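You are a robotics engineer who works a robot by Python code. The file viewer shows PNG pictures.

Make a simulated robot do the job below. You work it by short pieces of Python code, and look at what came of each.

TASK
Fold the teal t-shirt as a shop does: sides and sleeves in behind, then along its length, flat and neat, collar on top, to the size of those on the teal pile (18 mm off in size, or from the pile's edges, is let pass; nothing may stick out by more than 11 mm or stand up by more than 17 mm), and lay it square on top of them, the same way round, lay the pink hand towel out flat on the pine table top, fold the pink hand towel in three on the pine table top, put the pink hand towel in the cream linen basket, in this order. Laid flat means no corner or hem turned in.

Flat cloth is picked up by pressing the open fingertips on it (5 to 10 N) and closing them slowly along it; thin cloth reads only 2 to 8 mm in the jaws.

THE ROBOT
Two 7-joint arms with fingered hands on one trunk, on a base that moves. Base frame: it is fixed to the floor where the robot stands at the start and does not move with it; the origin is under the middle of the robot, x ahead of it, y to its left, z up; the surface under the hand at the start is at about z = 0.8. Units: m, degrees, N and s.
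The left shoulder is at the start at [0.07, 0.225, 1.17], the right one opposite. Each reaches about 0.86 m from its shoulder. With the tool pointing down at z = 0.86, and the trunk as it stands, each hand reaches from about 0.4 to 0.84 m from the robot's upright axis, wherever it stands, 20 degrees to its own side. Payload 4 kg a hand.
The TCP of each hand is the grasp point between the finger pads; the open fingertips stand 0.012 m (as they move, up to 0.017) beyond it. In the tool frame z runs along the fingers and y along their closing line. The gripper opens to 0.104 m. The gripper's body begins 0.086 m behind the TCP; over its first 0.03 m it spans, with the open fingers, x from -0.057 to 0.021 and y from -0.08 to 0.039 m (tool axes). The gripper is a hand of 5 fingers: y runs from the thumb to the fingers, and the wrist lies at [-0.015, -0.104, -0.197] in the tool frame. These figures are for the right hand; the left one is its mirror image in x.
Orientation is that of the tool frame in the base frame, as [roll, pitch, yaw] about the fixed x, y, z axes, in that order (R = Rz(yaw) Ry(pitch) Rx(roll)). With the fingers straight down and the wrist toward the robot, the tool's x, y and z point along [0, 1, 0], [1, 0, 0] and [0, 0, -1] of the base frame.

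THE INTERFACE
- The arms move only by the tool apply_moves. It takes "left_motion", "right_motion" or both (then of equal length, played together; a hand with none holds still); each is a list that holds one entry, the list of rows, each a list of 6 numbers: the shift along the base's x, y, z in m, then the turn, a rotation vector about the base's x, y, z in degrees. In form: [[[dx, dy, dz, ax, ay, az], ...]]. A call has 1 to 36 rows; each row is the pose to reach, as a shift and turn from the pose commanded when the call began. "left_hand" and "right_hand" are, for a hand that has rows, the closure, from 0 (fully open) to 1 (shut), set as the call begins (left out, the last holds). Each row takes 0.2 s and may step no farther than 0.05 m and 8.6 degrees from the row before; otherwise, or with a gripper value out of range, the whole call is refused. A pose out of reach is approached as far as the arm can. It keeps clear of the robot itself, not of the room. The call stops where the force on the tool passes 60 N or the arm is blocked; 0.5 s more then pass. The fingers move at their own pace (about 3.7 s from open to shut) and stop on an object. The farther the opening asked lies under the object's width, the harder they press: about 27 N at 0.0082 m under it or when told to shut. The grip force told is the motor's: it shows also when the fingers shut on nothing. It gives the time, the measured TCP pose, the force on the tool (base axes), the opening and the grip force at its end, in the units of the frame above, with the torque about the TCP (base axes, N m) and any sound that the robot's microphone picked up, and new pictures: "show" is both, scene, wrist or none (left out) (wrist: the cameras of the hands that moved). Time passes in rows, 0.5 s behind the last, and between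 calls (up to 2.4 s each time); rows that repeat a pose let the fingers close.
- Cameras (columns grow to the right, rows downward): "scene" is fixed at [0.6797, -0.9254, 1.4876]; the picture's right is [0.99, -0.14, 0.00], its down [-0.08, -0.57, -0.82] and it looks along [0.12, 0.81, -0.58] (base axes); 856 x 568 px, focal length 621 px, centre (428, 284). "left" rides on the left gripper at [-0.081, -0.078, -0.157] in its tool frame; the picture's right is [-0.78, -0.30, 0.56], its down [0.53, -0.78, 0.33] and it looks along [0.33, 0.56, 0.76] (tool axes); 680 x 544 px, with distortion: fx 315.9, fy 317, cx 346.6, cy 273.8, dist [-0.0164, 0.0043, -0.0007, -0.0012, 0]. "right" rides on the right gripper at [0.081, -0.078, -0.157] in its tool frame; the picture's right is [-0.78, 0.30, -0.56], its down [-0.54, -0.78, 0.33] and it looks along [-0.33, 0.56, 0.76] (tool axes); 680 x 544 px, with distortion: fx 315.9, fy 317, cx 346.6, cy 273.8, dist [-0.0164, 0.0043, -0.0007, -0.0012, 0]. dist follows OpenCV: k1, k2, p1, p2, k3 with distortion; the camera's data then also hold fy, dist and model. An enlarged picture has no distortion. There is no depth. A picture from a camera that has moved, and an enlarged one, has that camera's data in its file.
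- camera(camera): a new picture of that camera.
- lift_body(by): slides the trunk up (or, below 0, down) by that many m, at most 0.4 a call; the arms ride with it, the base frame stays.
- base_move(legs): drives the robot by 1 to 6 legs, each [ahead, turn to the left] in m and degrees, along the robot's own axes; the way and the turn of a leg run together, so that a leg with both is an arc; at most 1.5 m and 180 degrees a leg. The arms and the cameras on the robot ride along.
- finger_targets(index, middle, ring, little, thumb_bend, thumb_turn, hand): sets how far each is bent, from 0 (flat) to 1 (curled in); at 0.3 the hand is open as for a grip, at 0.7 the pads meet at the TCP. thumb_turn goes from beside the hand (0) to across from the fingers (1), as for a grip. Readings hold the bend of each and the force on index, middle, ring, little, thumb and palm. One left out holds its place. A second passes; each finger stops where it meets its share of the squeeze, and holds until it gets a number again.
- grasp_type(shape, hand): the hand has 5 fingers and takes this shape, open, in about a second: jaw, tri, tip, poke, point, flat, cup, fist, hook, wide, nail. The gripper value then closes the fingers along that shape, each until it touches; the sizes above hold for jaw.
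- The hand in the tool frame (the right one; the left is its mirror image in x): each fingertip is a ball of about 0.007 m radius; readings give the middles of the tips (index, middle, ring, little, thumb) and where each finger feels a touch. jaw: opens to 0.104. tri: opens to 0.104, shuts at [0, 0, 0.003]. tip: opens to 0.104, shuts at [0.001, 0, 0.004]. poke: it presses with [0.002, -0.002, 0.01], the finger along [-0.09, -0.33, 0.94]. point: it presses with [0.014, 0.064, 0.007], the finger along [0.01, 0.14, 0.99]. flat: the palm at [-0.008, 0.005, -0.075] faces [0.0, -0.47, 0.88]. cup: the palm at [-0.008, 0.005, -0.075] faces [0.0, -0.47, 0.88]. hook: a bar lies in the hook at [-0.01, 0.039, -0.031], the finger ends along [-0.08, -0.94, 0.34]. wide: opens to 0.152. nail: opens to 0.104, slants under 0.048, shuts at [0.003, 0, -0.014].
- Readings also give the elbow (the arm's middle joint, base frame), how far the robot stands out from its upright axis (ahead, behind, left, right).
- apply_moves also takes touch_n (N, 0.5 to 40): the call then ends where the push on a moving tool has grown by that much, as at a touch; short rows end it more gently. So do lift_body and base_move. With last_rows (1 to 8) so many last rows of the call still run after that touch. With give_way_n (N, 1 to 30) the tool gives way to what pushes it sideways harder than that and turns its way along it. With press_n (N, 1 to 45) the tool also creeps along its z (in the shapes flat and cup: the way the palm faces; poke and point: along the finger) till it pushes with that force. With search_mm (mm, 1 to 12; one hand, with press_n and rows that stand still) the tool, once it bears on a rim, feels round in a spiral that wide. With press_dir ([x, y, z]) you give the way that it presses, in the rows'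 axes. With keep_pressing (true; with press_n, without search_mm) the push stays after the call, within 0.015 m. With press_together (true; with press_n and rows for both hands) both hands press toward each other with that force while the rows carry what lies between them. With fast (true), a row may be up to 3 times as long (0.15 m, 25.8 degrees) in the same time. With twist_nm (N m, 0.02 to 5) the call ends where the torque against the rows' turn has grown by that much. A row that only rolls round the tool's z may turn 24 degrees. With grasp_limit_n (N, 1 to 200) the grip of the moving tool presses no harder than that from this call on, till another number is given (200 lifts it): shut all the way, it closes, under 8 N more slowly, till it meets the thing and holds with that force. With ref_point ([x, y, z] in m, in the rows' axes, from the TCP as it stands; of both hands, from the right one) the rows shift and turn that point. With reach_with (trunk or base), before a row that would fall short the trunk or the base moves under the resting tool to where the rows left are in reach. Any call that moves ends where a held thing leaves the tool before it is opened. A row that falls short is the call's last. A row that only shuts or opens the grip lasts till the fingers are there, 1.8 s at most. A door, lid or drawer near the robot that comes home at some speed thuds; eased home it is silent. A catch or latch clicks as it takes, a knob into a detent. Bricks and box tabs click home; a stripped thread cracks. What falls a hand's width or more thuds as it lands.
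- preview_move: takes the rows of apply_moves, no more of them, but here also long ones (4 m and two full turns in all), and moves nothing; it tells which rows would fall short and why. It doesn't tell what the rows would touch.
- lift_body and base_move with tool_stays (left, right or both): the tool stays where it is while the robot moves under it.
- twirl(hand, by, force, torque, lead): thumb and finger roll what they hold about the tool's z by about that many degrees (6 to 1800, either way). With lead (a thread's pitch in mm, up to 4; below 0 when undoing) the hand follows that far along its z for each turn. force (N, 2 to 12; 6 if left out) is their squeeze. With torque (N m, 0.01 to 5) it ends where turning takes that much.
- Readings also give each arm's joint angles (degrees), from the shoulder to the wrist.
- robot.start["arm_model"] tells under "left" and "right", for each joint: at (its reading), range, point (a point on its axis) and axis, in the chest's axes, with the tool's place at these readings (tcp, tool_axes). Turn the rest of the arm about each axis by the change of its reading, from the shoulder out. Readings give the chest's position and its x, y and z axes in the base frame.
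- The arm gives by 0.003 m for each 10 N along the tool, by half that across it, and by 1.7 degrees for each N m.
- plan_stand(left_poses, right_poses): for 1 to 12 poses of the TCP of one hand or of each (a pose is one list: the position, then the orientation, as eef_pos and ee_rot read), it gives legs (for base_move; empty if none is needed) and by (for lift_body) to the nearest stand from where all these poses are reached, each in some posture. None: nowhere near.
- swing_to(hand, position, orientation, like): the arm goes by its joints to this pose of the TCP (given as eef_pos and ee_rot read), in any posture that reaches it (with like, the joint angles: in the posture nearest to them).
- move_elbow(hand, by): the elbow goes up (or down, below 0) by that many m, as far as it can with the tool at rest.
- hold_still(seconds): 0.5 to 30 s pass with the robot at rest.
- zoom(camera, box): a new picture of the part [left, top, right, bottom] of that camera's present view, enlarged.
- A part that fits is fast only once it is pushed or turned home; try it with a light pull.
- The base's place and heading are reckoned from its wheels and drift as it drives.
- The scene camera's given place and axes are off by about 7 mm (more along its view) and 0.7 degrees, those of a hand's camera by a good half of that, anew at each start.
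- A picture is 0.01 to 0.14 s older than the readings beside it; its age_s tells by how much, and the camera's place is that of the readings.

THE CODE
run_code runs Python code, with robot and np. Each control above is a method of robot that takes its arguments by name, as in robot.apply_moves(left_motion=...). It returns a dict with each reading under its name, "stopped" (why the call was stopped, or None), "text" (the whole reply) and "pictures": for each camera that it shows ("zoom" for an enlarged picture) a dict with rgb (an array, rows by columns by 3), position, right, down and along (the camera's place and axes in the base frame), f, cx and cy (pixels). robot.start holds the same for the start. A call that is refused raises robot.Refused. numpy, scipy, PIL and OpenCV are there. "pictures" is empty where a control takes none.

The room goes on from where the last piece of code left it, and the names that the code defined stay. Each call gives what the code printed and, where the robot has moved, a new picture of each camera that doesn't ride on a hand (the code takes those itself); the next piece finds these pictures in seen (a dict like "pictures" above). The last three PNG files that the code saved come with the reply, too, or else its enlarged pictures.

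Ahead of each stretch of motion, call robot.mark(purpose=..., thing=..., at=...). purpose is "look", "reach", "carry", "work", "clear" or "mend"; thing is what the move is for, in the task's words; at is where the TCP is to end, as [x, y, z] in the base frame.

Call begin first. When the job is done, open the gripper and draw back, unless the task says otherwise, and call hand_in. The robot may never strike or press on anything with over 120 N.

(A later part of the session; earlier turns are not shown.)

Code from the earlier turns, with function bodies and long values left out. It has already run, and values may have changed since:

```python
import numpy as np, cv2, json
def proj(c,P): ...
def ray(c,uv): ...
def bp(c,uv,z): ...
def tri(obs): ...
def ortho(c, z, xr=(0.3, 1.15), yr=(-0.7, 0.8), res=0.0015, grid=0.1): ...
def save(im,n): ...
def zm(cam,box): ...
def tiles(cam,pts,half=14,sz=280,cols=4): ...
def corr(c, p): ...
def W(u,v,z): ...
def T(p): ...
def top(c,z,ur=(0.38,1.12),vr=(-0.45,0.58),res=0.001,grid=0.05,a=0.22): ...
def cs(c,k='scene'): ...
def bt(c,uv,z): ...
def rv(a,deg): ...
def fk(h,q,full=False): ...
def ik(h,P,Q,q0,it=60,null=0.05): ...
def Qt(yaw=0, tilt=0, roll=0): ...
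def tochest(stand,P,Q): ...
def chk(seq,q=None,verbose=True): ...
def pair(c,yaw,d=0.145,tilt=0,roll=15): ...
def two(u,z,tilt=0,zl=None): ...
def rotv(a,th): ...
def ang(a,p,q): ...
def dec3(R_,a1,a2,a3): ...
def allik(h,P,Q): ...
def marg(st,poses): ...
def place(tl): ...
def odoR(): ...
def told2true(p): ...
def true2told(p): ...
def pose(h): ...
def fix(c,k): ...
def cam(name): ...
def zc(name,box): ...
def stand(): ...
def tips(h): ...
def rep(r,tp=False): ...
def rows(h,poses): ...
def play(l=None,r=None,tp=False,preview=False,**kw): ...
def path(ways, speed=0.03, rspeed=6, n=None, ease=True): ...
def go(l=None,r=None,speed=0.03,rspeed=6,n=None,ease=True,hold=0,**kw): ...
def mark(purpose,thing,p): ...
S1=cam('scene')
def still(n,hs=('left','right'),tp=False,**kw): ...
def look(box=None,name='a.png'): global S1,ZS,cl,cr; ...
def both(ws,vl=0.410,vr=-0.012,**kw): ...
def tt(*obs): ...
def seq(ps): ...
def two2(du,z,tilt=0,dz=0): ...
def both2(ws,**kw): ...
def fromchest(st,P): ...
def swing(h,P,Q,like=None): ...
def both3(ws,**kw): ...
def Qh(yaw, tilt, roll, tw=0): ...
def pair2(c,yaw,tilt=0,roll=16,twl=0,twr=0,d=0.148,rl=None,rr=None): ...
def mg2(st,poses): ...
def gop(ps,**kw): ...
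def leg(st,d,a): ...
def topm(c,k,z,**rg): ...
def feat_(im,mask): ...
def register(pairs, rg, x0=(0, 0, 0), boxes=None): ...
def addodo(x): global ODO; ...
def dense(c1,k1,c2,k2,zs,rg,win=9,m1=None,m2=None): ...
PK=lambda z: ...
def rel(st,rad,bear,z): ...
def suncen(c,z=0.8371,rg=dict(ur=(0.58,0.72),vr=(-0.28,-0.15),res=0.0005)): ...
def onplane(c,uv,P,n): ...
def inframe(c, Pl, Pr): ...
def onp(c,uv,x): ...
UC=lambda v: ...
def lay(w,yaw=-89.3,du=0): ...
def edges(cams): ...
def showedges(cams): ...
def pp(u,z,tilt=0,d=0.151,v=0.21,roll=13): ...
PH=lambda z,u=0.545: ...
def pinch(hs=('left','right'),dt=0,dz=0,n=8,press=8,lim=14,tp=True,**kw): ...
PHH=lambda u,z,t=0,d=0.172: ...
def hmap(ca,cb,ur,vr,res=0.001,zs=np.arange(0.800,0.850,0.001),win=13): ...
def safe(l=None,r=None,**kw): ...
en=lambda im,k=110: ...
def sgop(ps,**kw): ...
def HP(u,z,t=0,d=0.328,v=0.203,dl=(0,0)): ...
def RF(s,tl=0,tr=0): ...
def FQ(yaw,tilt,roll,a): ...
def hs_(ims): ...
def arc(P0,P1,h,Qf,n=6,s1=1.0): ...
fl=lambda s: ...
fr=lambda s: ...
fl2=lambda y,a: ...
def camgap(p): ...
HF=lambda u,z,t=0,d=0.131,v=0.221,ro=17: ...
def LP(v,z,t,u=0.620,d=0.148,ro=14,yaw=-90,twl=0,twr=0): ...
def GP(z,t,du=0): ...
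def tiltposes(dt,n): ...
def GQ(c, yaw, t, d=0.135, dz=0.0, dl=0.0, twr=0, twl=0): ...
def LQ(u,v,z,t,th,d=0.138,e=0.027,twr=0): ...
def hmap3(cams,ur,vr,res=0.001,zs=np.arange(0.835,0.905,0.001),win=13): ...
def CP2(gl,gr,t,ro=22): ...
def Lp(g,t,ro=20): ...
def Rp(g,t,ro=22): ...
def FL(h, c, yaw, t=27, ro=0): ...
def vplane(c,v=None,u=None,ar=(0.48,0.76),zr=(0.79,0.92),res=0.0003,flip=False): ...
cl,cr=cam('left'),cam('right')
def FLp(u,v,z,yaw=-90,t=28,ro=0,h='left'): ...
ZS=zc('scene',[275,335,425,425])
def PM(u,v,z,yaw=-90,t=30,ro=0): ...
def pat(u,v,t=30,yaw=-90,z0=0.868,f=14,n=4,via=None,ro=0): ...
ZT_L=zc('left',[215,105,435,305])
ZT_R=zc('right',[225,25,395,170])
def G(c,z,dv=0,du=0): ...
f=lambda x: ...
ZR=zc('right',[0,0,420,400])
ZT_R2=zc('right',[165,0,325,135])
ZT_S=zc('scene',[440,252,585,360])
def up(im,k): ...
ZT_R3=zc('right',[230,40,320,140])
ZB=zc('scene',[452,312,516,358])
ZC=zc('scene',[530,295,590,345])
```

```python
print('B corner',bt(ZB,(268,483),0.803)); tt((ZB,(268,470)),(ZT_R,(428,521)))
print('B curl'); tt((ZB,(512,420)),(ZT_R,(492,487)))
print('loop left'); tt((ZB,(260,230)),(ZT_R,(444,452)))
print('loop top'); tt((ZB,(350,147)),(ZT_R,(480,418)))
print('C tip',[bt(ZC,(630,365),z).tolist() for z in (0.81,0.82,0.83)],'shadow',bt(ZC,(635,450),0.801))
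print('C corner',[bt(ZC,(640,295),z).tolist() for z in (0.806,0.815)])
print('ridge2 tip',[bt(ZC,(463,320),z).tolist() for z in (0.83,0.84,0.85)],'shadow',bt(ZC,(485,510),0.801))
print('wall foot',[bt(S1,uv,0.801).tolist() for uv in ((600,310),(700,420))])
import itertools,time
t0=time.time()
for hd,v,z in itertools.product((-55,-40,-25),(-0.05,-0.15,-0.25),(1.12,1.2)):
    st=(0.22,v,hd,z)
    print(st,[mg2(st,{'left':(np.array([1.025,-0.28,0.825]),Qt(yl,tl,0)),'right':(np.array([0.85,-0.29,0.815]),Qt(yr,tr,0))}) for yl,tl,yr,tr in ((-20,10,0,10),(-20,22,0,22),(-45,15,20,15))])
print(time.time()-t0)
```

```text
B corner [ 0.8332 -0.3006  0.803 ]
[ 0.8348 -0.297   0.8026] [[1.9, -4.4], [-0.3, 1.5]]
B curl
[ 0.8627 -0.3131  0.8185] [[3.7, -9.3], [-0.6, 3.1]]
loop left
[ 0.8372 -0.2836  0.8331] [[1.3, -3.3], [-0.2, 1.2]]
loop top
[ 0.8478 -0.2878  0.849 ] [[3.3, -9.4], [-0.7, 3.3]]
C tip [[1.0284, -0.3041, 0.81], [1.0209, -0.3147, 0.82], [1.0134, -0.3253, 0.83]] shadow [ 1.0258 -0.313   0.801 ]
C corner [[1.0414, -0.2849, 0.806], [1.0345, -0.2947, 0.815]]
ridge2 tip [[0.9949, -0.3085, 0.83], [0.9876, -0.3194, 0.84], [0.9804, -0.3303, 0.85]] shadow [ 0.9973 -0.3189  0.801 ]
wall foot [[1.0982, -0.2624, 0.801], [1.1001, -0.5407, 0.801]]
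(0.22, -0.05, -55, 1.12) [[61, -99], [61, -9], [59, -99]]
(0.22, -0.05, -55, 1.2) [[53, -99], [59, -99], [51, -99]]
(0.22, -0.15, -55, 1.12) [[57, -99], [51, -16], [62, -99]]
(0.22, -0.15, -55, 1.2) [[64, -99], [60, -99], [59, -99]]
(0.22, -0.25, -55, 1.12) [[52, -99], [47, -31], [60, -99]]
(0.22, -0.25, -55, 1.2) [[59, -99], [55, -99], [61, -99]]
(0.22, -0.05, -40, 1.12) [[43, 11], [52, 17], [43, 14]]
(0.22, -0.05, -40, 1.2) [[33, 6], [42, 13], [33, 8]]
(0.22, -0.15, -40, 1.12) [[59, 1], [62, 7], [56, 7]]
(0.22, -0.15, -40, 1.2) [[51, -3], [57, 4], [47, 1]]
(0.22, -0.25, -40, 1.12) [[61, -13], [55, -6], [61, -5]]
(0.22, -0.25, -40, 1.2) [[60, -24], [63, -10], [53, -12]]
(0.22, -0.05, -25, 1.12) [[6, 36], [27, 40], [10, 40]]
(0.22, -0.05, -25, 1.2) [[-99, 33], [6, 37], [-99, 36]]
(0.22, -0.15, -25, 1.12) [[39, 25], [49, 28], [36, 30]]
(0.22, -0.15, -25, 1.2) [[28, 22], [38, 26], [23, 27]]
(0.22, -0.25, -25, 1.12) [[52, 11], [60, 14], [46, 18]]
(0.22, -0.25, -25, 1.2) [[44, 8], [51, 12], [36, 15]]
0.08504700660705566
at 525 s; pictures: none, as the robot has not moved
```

```python
print('A'); A_=tt((ZT_R2,(305/1.7,122/1.7)),(ZT_L,(430,441)))
print('A2'); tt((ZT_R2,(402/1.7,38/1.7)),(ZT_L,(327,517)))
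print('ridge top'); tt((ZT_R2,(690/1.7,22/1.7)),(ZT_S,(510/1.5,60/1.5)))
mark('reach','pink hand towel',(0.92,-0.085,0.815))
rep(robot.grasp_type(shape='tip',hand='left'))
Lh=(np.array([0.905,-0.05,0.885]),Qt(-60,0,0)); print(mg2(stand(),{'left':Lh,'right':pose('right')}))
safe(l=[Lh],speed=0.035,left_hand=0.55,tp=True)
look([440,235,540,305]); ZL=zc('left',[270,230,490,406]); save(hs_([en(ZS['rgb'],130),en(ZL['rgb'],150)]),'b.png')
```

```text
A
[ 0.9176 -0.0835  0.8091] [[4.6, -1.2], [4.1, 0.7]]
A2
[ 0.9632 -0.0848  0.8156] [[15.9, -6.4], [15.8, 2.6]]
ridge top
[ 0.9431 -0.1346  0.8616] [[-0.1, 4.2], [0.5, -3.1]]
t 526.2 stopped None stand [  0.208   0.05  -53.57    1.201]
  l [0.7993 0.0318 0.8961] y [-0.17 -0.98  0.08] z [-0.01 -0.08 -1.  ] F [0.8, -1.3, 1.7] w 0.1 g 0.0 ff [0.0, 0.0, 0.1, 0.0, 0.1, 0.0] q [-37  59  40 105 100 -70 -56]
  r [ 0.5186 -0.3264  0.9476] y [ 1.   -0.06  0.07] z [ 0.07 -0.01 -1.  ] F [-0.6, -0.3, -0.8] w 0.0417 g 0.1 ff [0.0, 0.0, 0.0, 0.0, 0.0, 0.0] q [ 102   26 -115  113   56  -37   57]
[48, 32]
t 528.5 stopped None stand [  0.208   0.05  -53.57    1.203]
  l [ 0.905  -0.0502  0.8854] y [ 0.5  -0.86 -0.01] z [-0.01  0.   -1.  ] F [0.3, 1.2, 0.7] w 0.0459 g 0.0 ff [0.1, 0.0, 0.1, 0.0, 0.1, 0.0] q [ -4  76  -4  96  76 -47   0]
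    tips [[0.9212, -0.0772, 0.8809], [0.9115, -0.0424, 0.9324], [0.9229, -0.0314, 0.9401], [0.9326, -0.0252, 0.9466], [0.89, -0.0233, 0.883]]
  r [ 0.5186 -0.3263  0.9476] y [ 1.   -0.06  0.07] z [ 0.07 -0.01 -1.  ] F [-1.3, -1.1, -0.5] w 0.0417 g 0.1 ff [0.1, 0.0, 0.0, 0.0, 0.0, 0.0] q [ 102   26 -116  113   56  -37   57]
    tips [[0.5455, -0.3278, 0.9454], [0.5113, -0.3335, 0.9941], [0.5056, -0.3496, 1.0016], [0.5044, -0.3619, 1.0087], [0.4904, -0.3242, 0.9422]]
  > left joints allow a turn about the tool's z of: [160.0, -100.0]
at 529 s; pictures: scene, a.png, b.png
```

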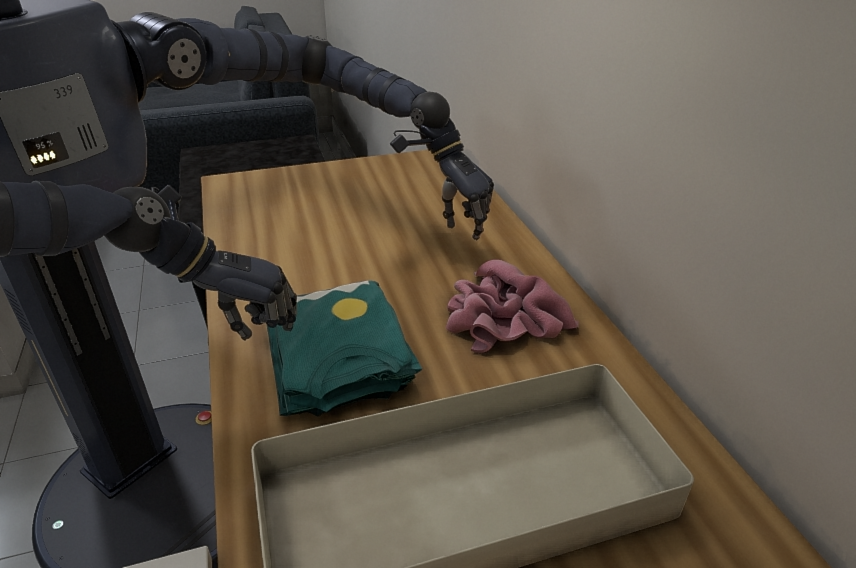

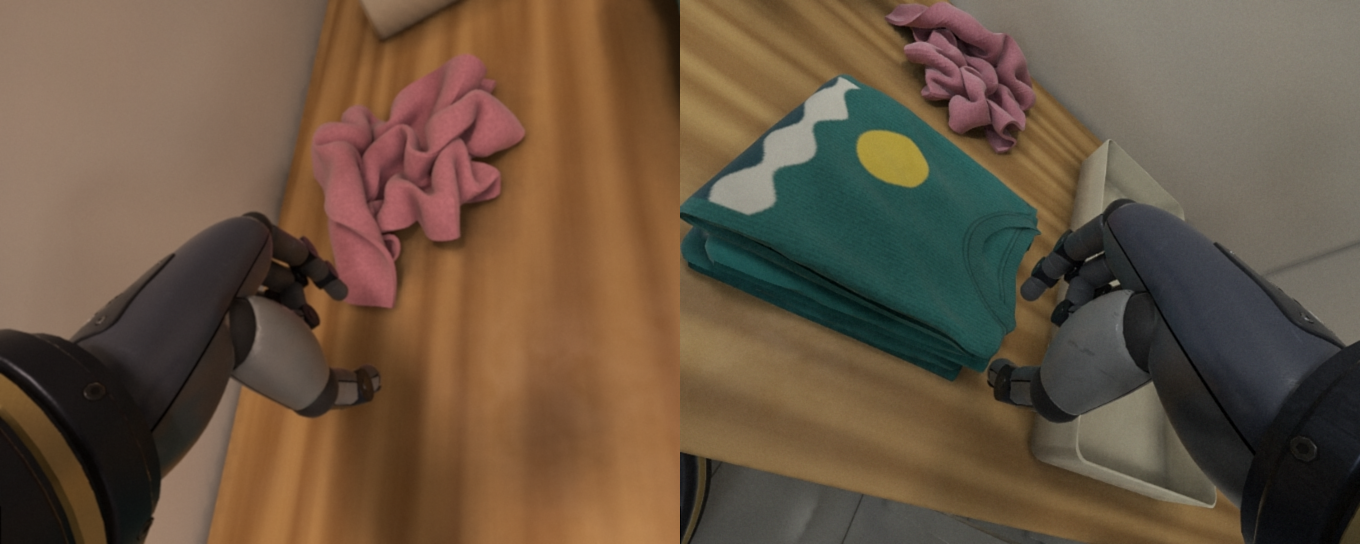

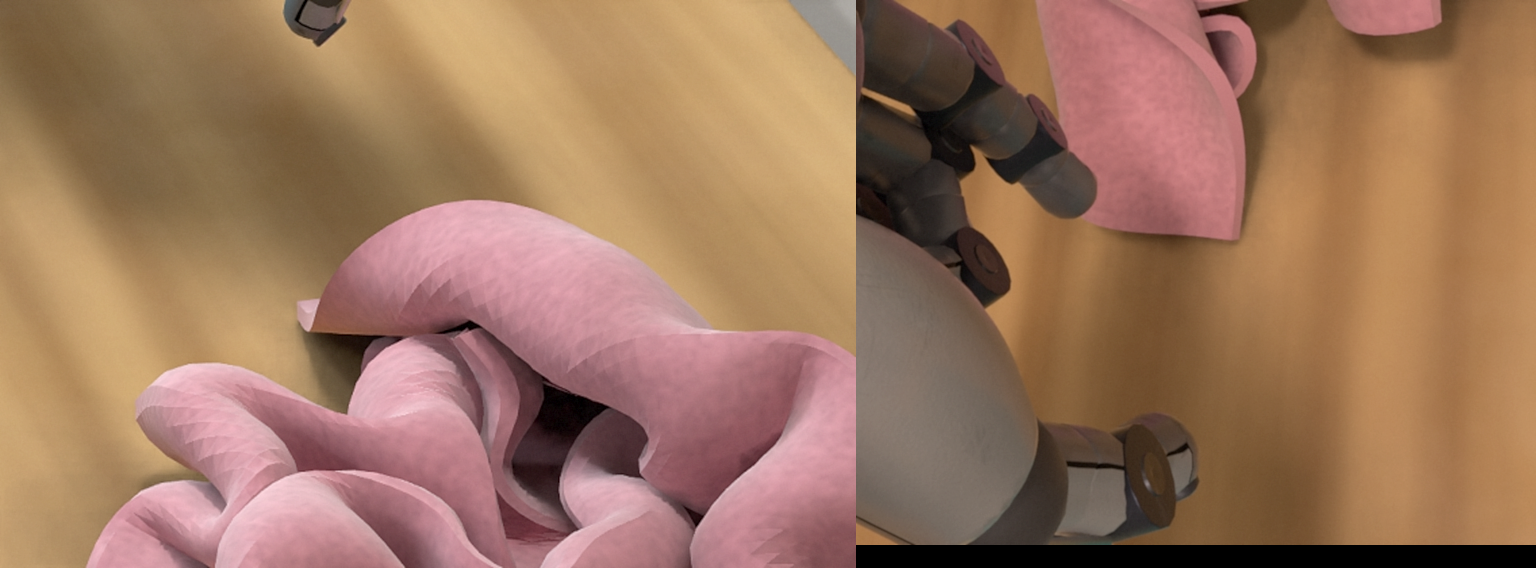

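```python
ZT_L2=zc('left',[280,40,560,320]); save(up(en(ZT_L2['rgb'],150),1.7),'a.png')
print('A'); tt((ZL,(382,238)),(ZT_R2,(305/1.7,124/1.7)),(ZT_L,(430,441)),(ZS,(298,306)))
print('hem 1'); tt((ZL,(378,125)),(ZT_R2,(400/1.7,155/1.7)))
print('hem 2'); tt((ZL,(345,65)),(ZT_R2,(520/1.7,100/1.7)))
for uv in ((300,228),(235,222)): print([bt(ZL,uv,z).tolist() for z in (0.806,0.815)])
```

```text
A
[ 0.9195 -0.0855  0.8062] [[-1.4, 1.9], [10.7, 8.8], [2.1, 3.6], [-8.8, -7.4]]
hem 1
[ 0.9088 -0.1074  0.8256] [[14.1, 16.9], [17.9, -2.7]]
hem 2
[ 0.9124 -0.1201  0.8454] [[5.4, 6.4], [6.5, -1.4]]
[[0.9466, -0.0895, 0.806], [0.941, -0.087, 0.815]]
[[0.9707, -0.0919, 0.806], [0.9642, -0.0893, 0.815]]
at 529 s; pictures: a.png
```

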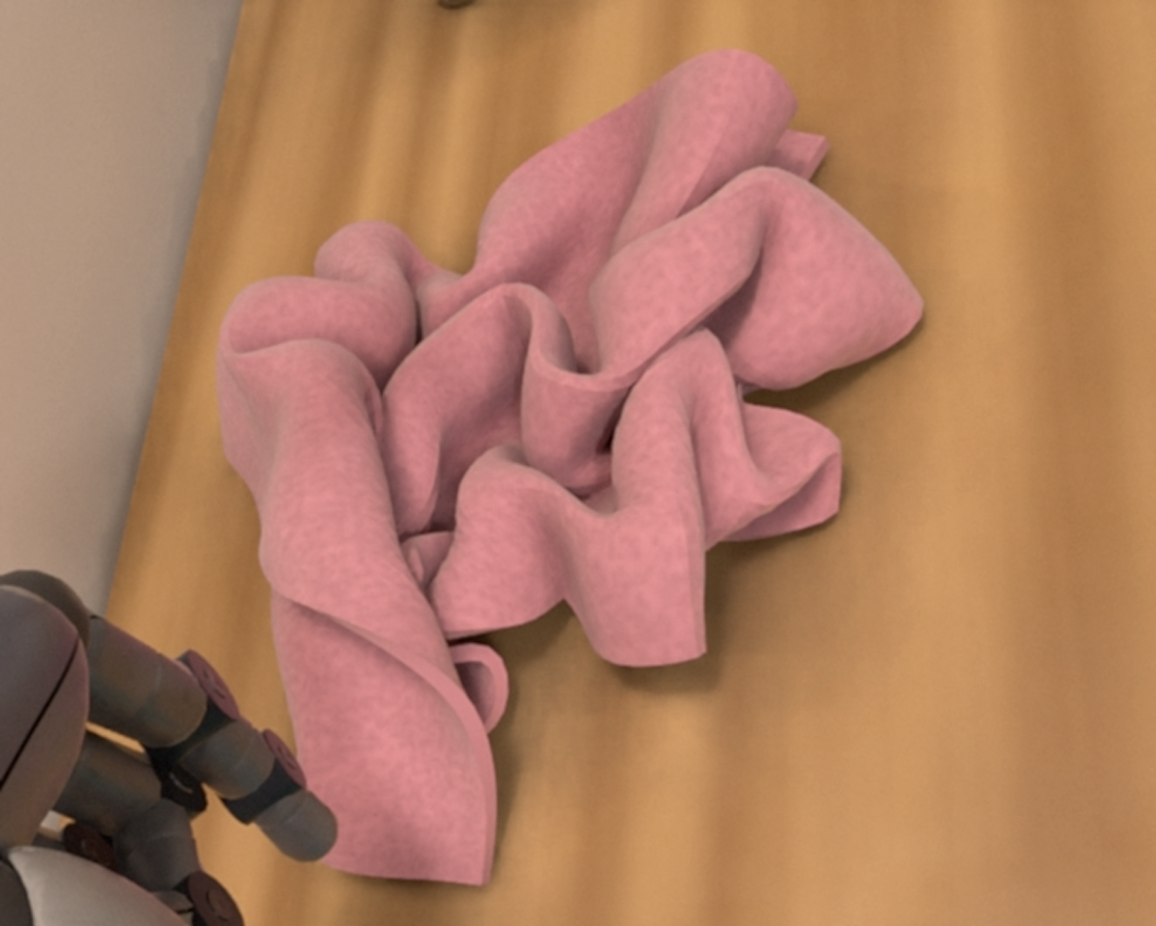

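```python
Qa=Qt(-80,5,0); ga=np.array([0.932,-0.093,0.8145])
mark('reach','pink hand towel: a corner',ga)
safe(l=[(ga+[-0.002,0.012,0.04],Qt(-75,4,0)),(ga+[0,0.003,0.012],Qa),(ga+[0,0,0.002],Qa)],speed=0.02,left_hand=0.65,tp=True)
still(3,hs=('left',),press_n=6,press_dir=[0,0,-1],tp=True)
look([440,235,540,305]); ZL=zc('left',[270,230,490,406]); save(hs_([en(ZS['rgb'],130),en(ZL['rgb'],150)]),'b.png')
```

```text
t 530.4 stopped None stand [  0.208   0.05  -53.57    1.203]
  l [ 0.9318 -0.0931  0.8173] y [ 0.17 -0.98  0.09] z [ 0.02 -0.09 -1.  ] F [1.8, -0.3, 2.6] w 0.0353 g 0.1 ff [0.0, 0.0, 0.1, 0.0, 0.0, 0.0] q [ 16  58 -13  72  88 -53 -46]
    tips [[0.936, -0.1176, 0.8157], [0.9395, -0.0835, 0.8638], [0.9538, -0.0772, 0.871], [0.9652, -0.0735, 0.8779], [0.9277, -0.0677, 0.8116]]
  r [ 0.5184 -0.3264  0.9476] y [ 1.   -0.06  0.07] z [ 0.07 -0.01 -1.  ] F [-1.1, -1.0, -0.9] w 0.0417 g 0.1 ff [0.0, 0.1, 0.0, 0.1, 0.0, 0.0] q [ 102   26 -116  113   56  -37   57]
    tips [[0.5452, -0.3279, 0.9454], [0.5111, -0.3336, 0.9941], [0.5054, -0.3497, 1.0016], [0.5042, -0.362, 1.0087], [0.4902, -0.3242, 0.9422]]
  > left joints allow a turn about the tool's z of: [60.0, -200.0]
t 531.2 stopped None stand [  0.208   0.05  -53.57    1.203]
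  l [ 0.9322 -0.0933  0.8151] y [ 0.17 -0.98  0.09] z [ 0.02 -0.09 -1.  ] F [1.7, -1.3, 3.4] w 0.0356 g 0.0 ff [0.1, 0.0, 0.0, 0.0, 0.0, 0.1] q [ 16  58 -13  72  88 -53 -46]
    tips [[0.9364, -0.1178, 0.8136], [0.9399, -0.0836, 0.8616], [0.9542, -0.0773, 0.8688], [0.9655, -0.0736, 0.8757], [0.9281, -0.0678, 0.8094]]
  r [ 0.5182 -0.3263  0.9477] y [ 1.   -0.06  0.07] z [ 0.07 -0.01 -1.  ] F [-1.2, -1.1, -1.0] w 0.0417 g 0.0 ff [0.0, 0.1, 0.0, 0.0, 0.0, 0.0] q [ 102   26 -116  113   56  -37   57]
    tips [[0.545, -0.3278, 0.9455], [0.5109, -0.3336, 0.9942], [0.5052, -0.3496, 1.0017], [0.504, -0.3619, 1.0088], [0.49, -0.3242, 0.9423]]
  > left joints allow a turn about the tool's z of: [60.0, -200.0]
at 531 s; pictures: scene, a.png, b.png
```

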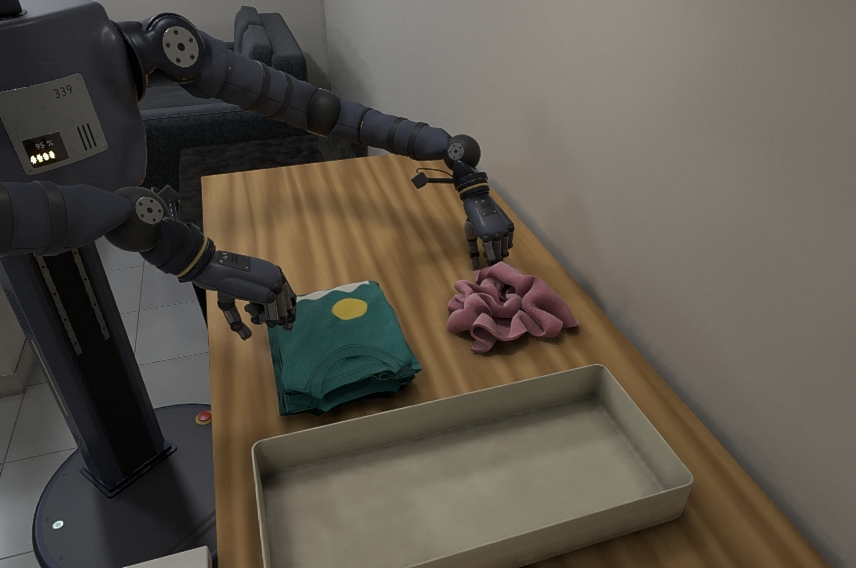

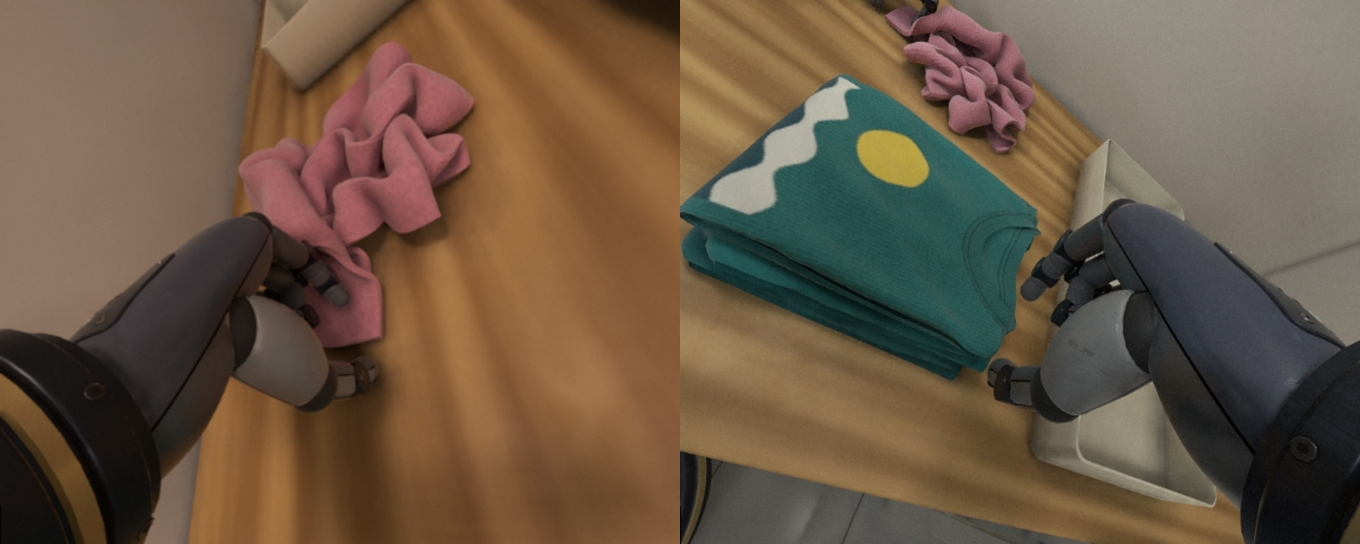

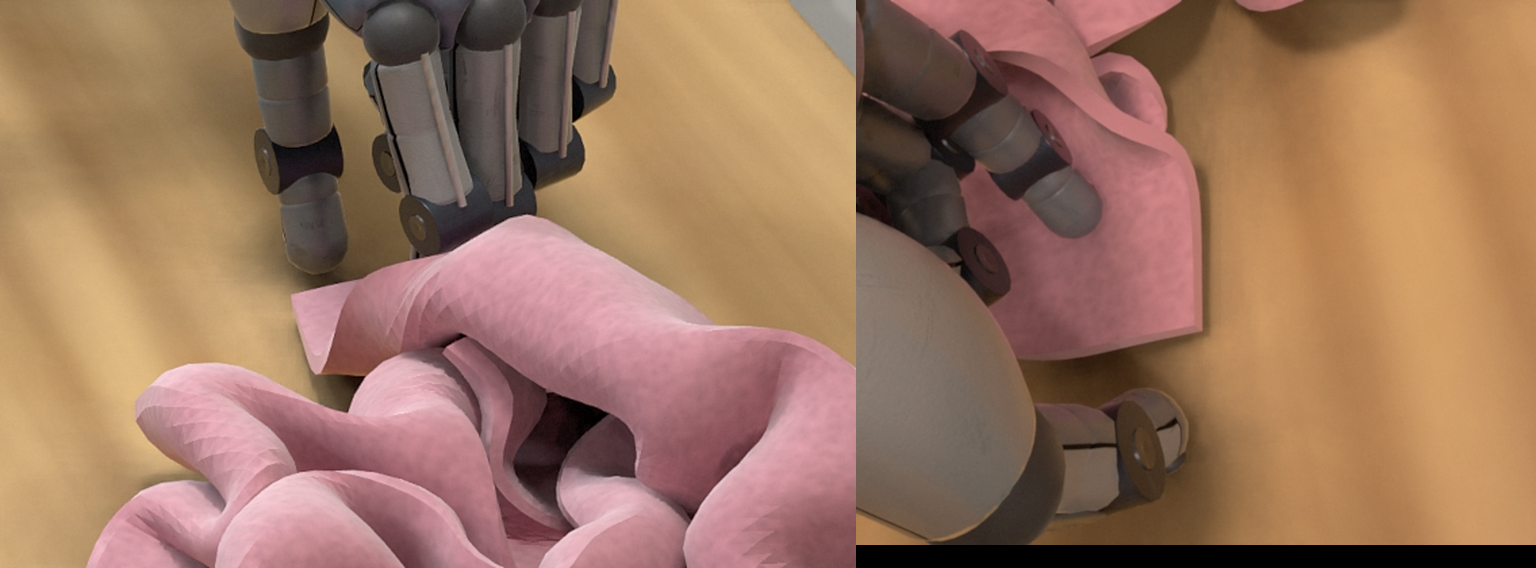

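```python
still(2,hs=('left',),press_n=8,press_dir=[0,0,-1])
still(3,hs=('left',),left_hand=1,grasp_limit_n=18,press_n=7,press_dir=[0,0,-1],tp=True)
look([440,235,540,305]); ZL=zc('left',[270,230,490,406]); save(hs_([en(ZS['rgb'],130),en(ZL['rgb'],150)]),'b.png')
```

```text
t 531.9 stopped None stand [  0.208   0.05  -53.57    1.203]
  l [ 0.9319 -0.0932  0.8148] y [ 0.17 -0.98  0.09] z [ 0.02 -0.09 -1.  ] F [2.2, -0.9, 6.4] w 0.0358 g 0.0 ff [0.1, 0.0, 0.0, 0.1, 2.8, 0.1] q [ 16  58 -13  72  88 -53 -46]
  r [ 0.5175 -0.326   0.9479] y [ 1.   -0.06  0.07] z [ 0.07 -0.01 -1.  ] F [-1.2, -1.2, -0.8] w 0.0417 g 0.2 ff [0.0, 0.0, 0.0, 0.0, 0.2, 0.0] q [ 102   26 -116  113   56  -37   57]
  > left joints allow a turn about the tool's z of: [60.0, -200.0]
t 534.8 stopped None stand [  0.208   0.05  -53.57    1.203]
  l [ 0.9318 -0.0945  0.815 ] y [ 0.17 -0.98  0.1 ] z [ 0.02 -0.1  -1.  ] F [2.0, -2.0, 7.5] w 0.0 g 18.0 ff [0.1, 0.0, 0.0, 0.1, 0.0, 0.1] q [ 16  57 -13  72  88 -53 -46]
    tips [[0.9343, -0.1086, 0.8123], [0.9379, -0.0849, 0.8705], [0.9538, -0.0783, 0.8778], [0.9649, -0.0742, 0.8825], [0.9311, -0.0937, 0.8118]]
  r [ 0.5173 -0.3262  0.9479] y [ 1.   -0.06  0.07] z [ 0.07 -0.01 -1.  ] F [-1.2, -1.2, -0.8] w 0.0417 g 0.0 ff [0.0, 0.1, 0.0, 0.1, 0.1, 0.0] q [ 102   26 -116  113   56  -37   57]
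    tips [[0.5442, -0.3277, 0.9458], [0.5099, -0.3335, 0.9943], [0.5042, -0.3496, 1.0019], [0.503, -0.3619, 1.009], [0.4891, -0.324, 0.9424]]
  > left joints allow a turn about the tool's z of: [60.0, -200.0]
at 535 s; pictures: scene, a.png, b.png
```

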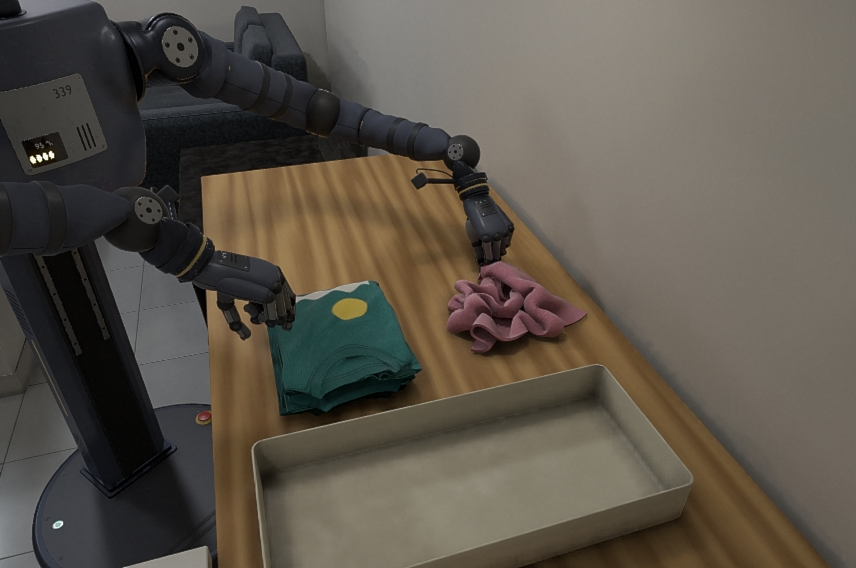

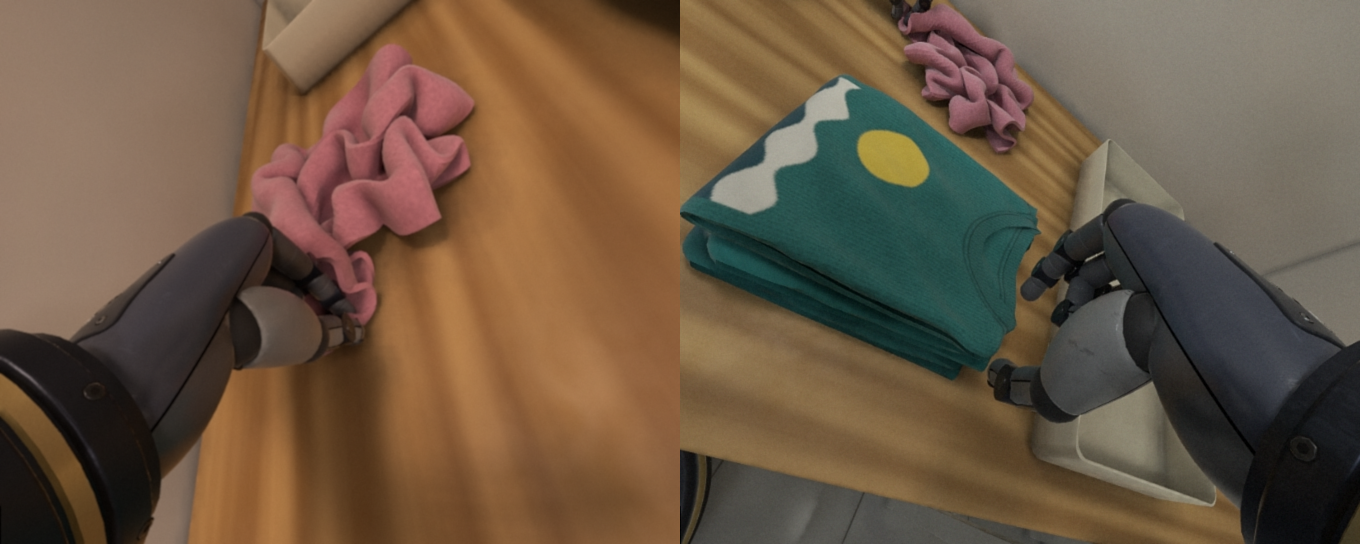

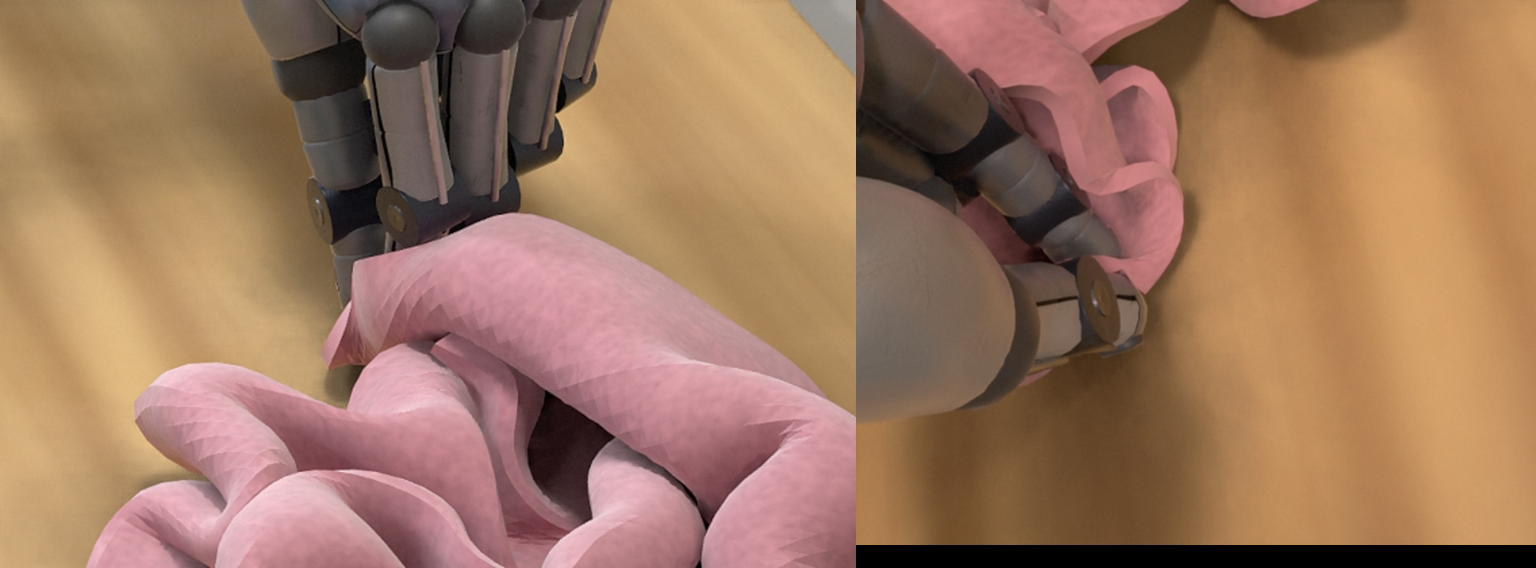

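```python
P,Q=pose('left')
mark('carry','pink hand towel',(0.88,0.2,1.05))
safe(l=[(P+[0,0.003,0.025],Q),(np.array([0.925,-0.05,0.90]),Qt(-72,0,0)),(np.array([0.91,0.02,0.98]),Qt(-55,-3,0))],speed=0.022,tp=True)
look([380,150,620,370]); save(en(ZS['rgb'],130),'b.png')
```

```text
t 537.6 stopped None stand [  0.208   0.05  -53.57    1.202]
  l [0.9103 0.0218 0.9743] y [ 0.57 -0.82 -0.06] z [-0.03  0.04 -1.  ] F [2.7, -2.5, 1.9] w 0.0 g 18.3 ff [0.0, 0.0, 0.1, 0.1, 0.0, 0.0] q [-25  71  38 101  77 -70  -3]
    tips [[0.9179, 0.0112, 0.9692], [0.9174, 0.0253, 1.0325], [0.9308, 0.0367, 1.0399], [0.9399, 0.0448, 1.0442], [0.9089, 0.0226, 0.9713]]
  r [ 0.5184 -0.3263  0.9476] y [ 1.   -0.06  0.07] z [ 0.07 -0.01 -1.  ] F [-0.9, -0.4, -0.3] w 0.0417 g 0.0 ff [0.1, 0.0, 0.1, 0.0, 0.0, 0.0] q [ 102   26 -116  113   56  -37   57]
    tips [[0.5453, -0.3278, 0.9454], [0.5111, -0.3336, 0.9941], [0.5054, -0.3497, 1.0016], [0.5042, -0.362, 1.0087], [0.4902, -0.3241, 0.9422]]
  > left joints allow a turn about the tool's z of: [40.0, -200.0]
at 538 s; pictures: scene, a.png, b.png
```

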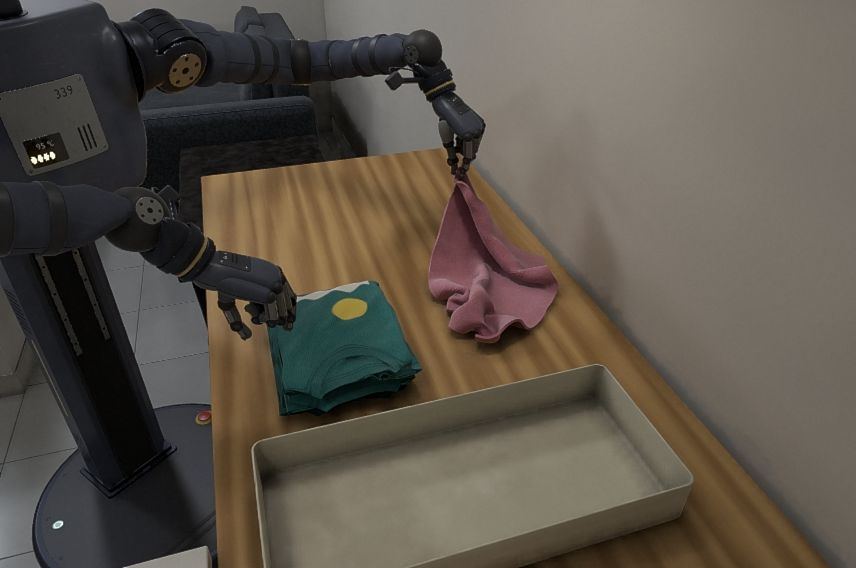

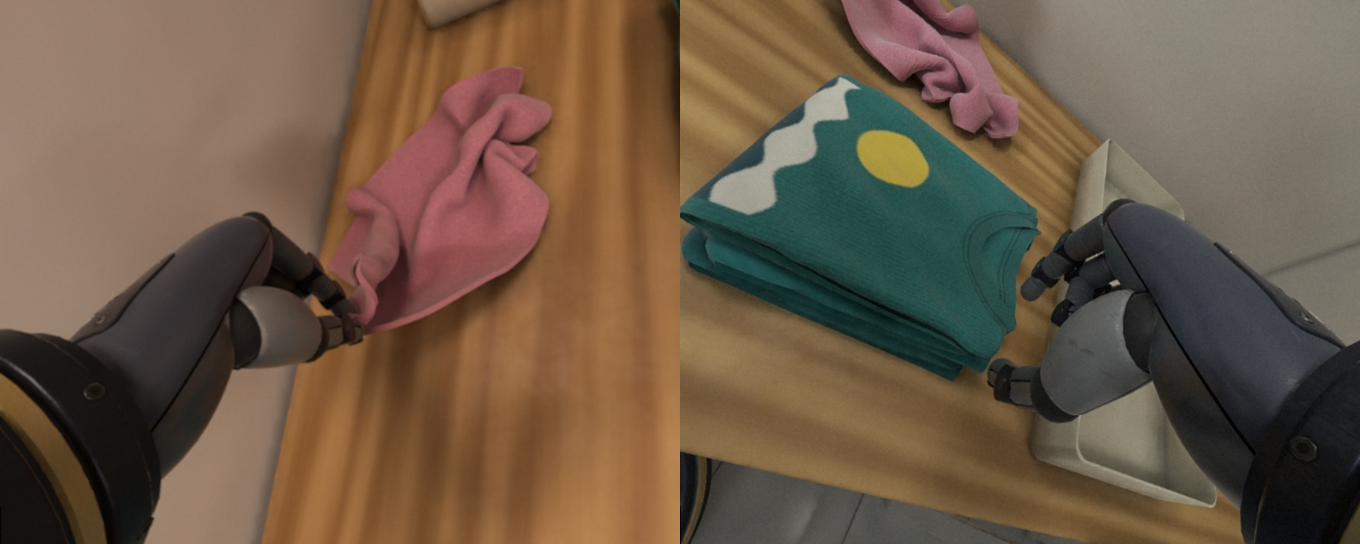

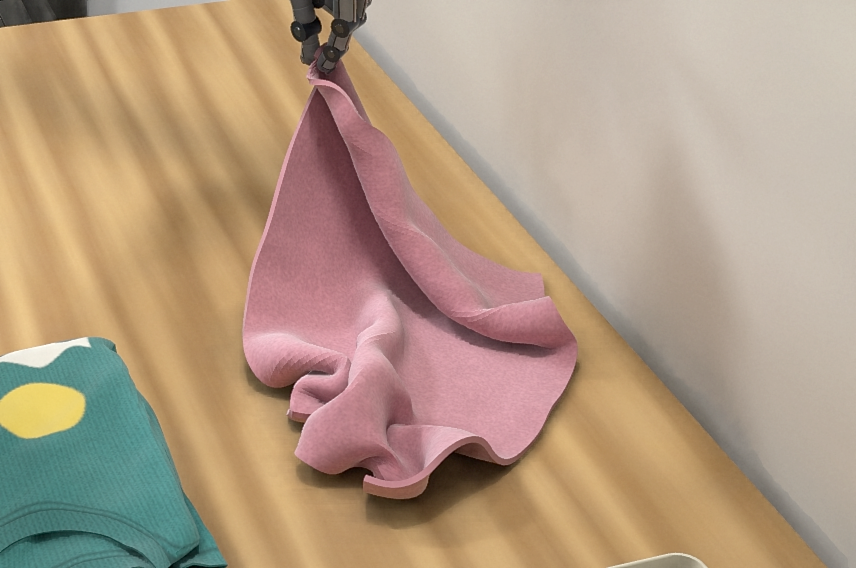

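```python
print('C',bt(ZS,(543,276),0.806))
print(leg(stand(),-0.17,18))
mark('carry','pink hand towel',(0.765,0.36,0.974))
rep(robot.base_move(legs=[[-0.17,18]]))
look([300,90,560,330]); save(en(ZS['rgb'],130),'b.png')
```

```text
C [ 1.0788 -0.0771  0.806 ]
(0.08695359554558756, 0.1683183939253366, -35.56952654386158, 1.2024)
t 540.1 stopped None stand [  0.088   0.166 -36.17    1.202]
  l [0.7662 0.3516 0.9745] y [ 0.79 -0.6  -0.06] z [-0.05  0.04 -1.  ] F [1.6, -1.0, 2.2] w 0.0 g 18.2 ff [0.1, 0.1, 0.1, 0.0, 0.1, 0.1] q [-25  71  38 101  76 -70  -2]
  r [ 0.4977 -0.0982  0.9474] y [0.97 0.24 0.07] z [ 0.07  0.01 -1.  ] F [0.1, -0.4, -0.6] w 0.0417 g 0.0 ff [0.1, 0.0, 0.0, 0.1, 0.1, 0.0] q [ 102   26 -115  113   56  -38   57]
at 540 s; pictures: scene, a.png, b.png
```

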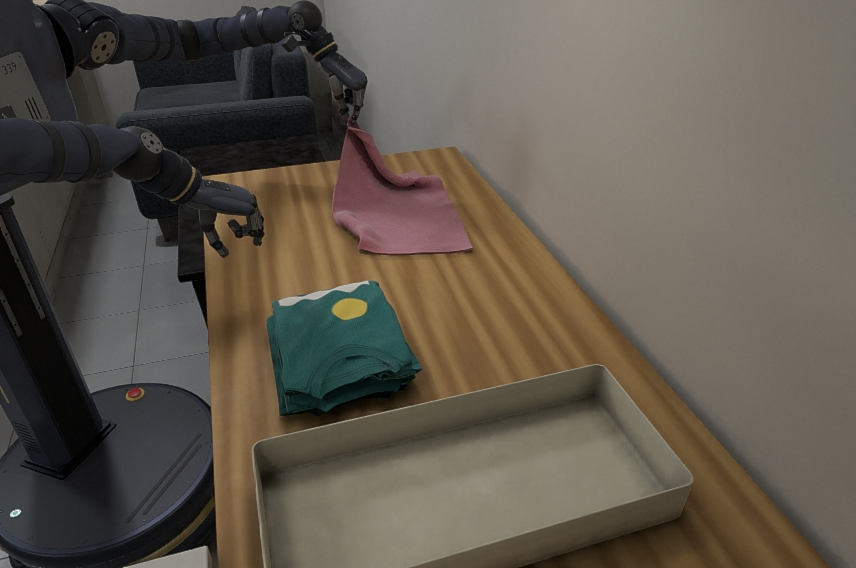

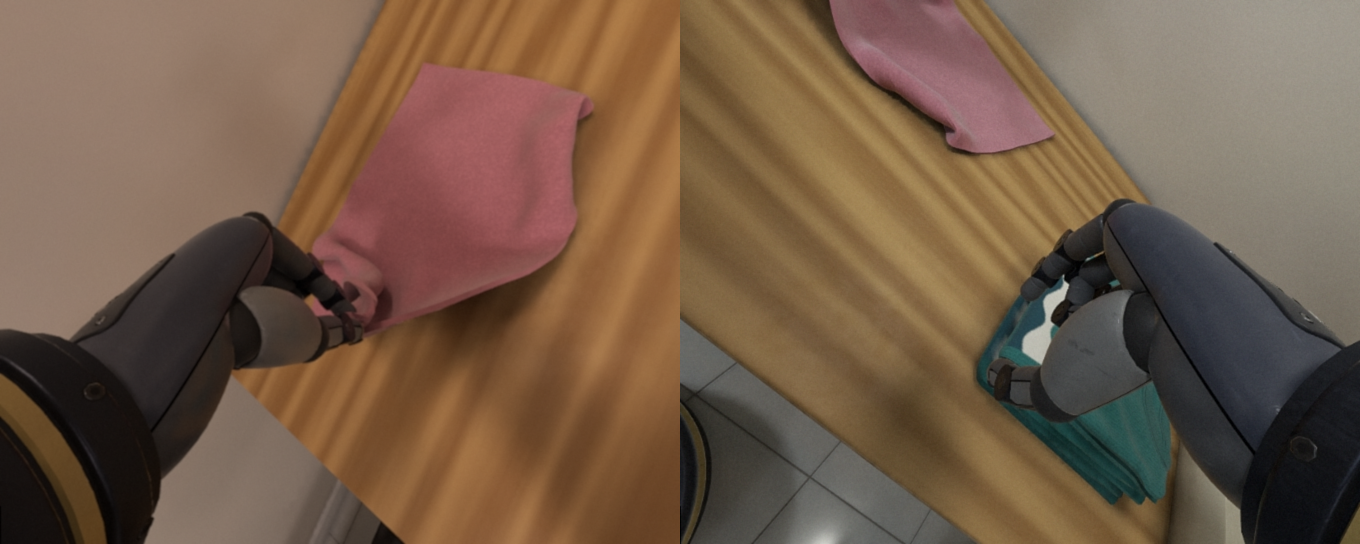

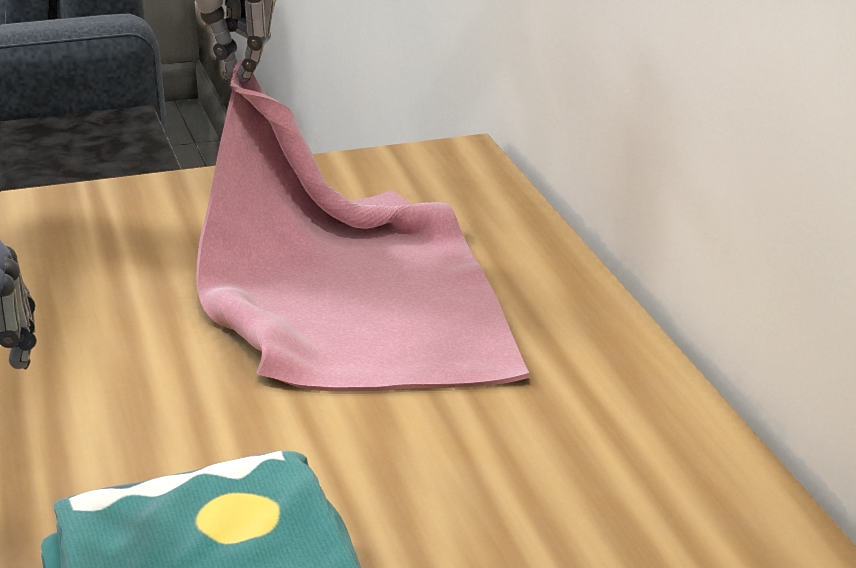

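```python
ZS=zc('scene',[315,150,495,270]); ZL=zc('left',[290,40,620,370]); save(hs_([en(ZS['rgb'],130),en(ZL['rgb'],150)]),'a.png')
save(hs_([en(top(c,0.805,ur=(0.6,1.1),vr=(-0.1,0.5),res=0.001),140) for c in (ZS,cl)]),'b.png')
print('B',bt(cl,(422,64),0.806),bt(S1,(472,248),0.806))
```

```text
B [ 0.9538 -0.0123  0.806 ] [ 0.9499 -0.0018  0.806 ]
at 540 s; pictures: a.png, b.png
```

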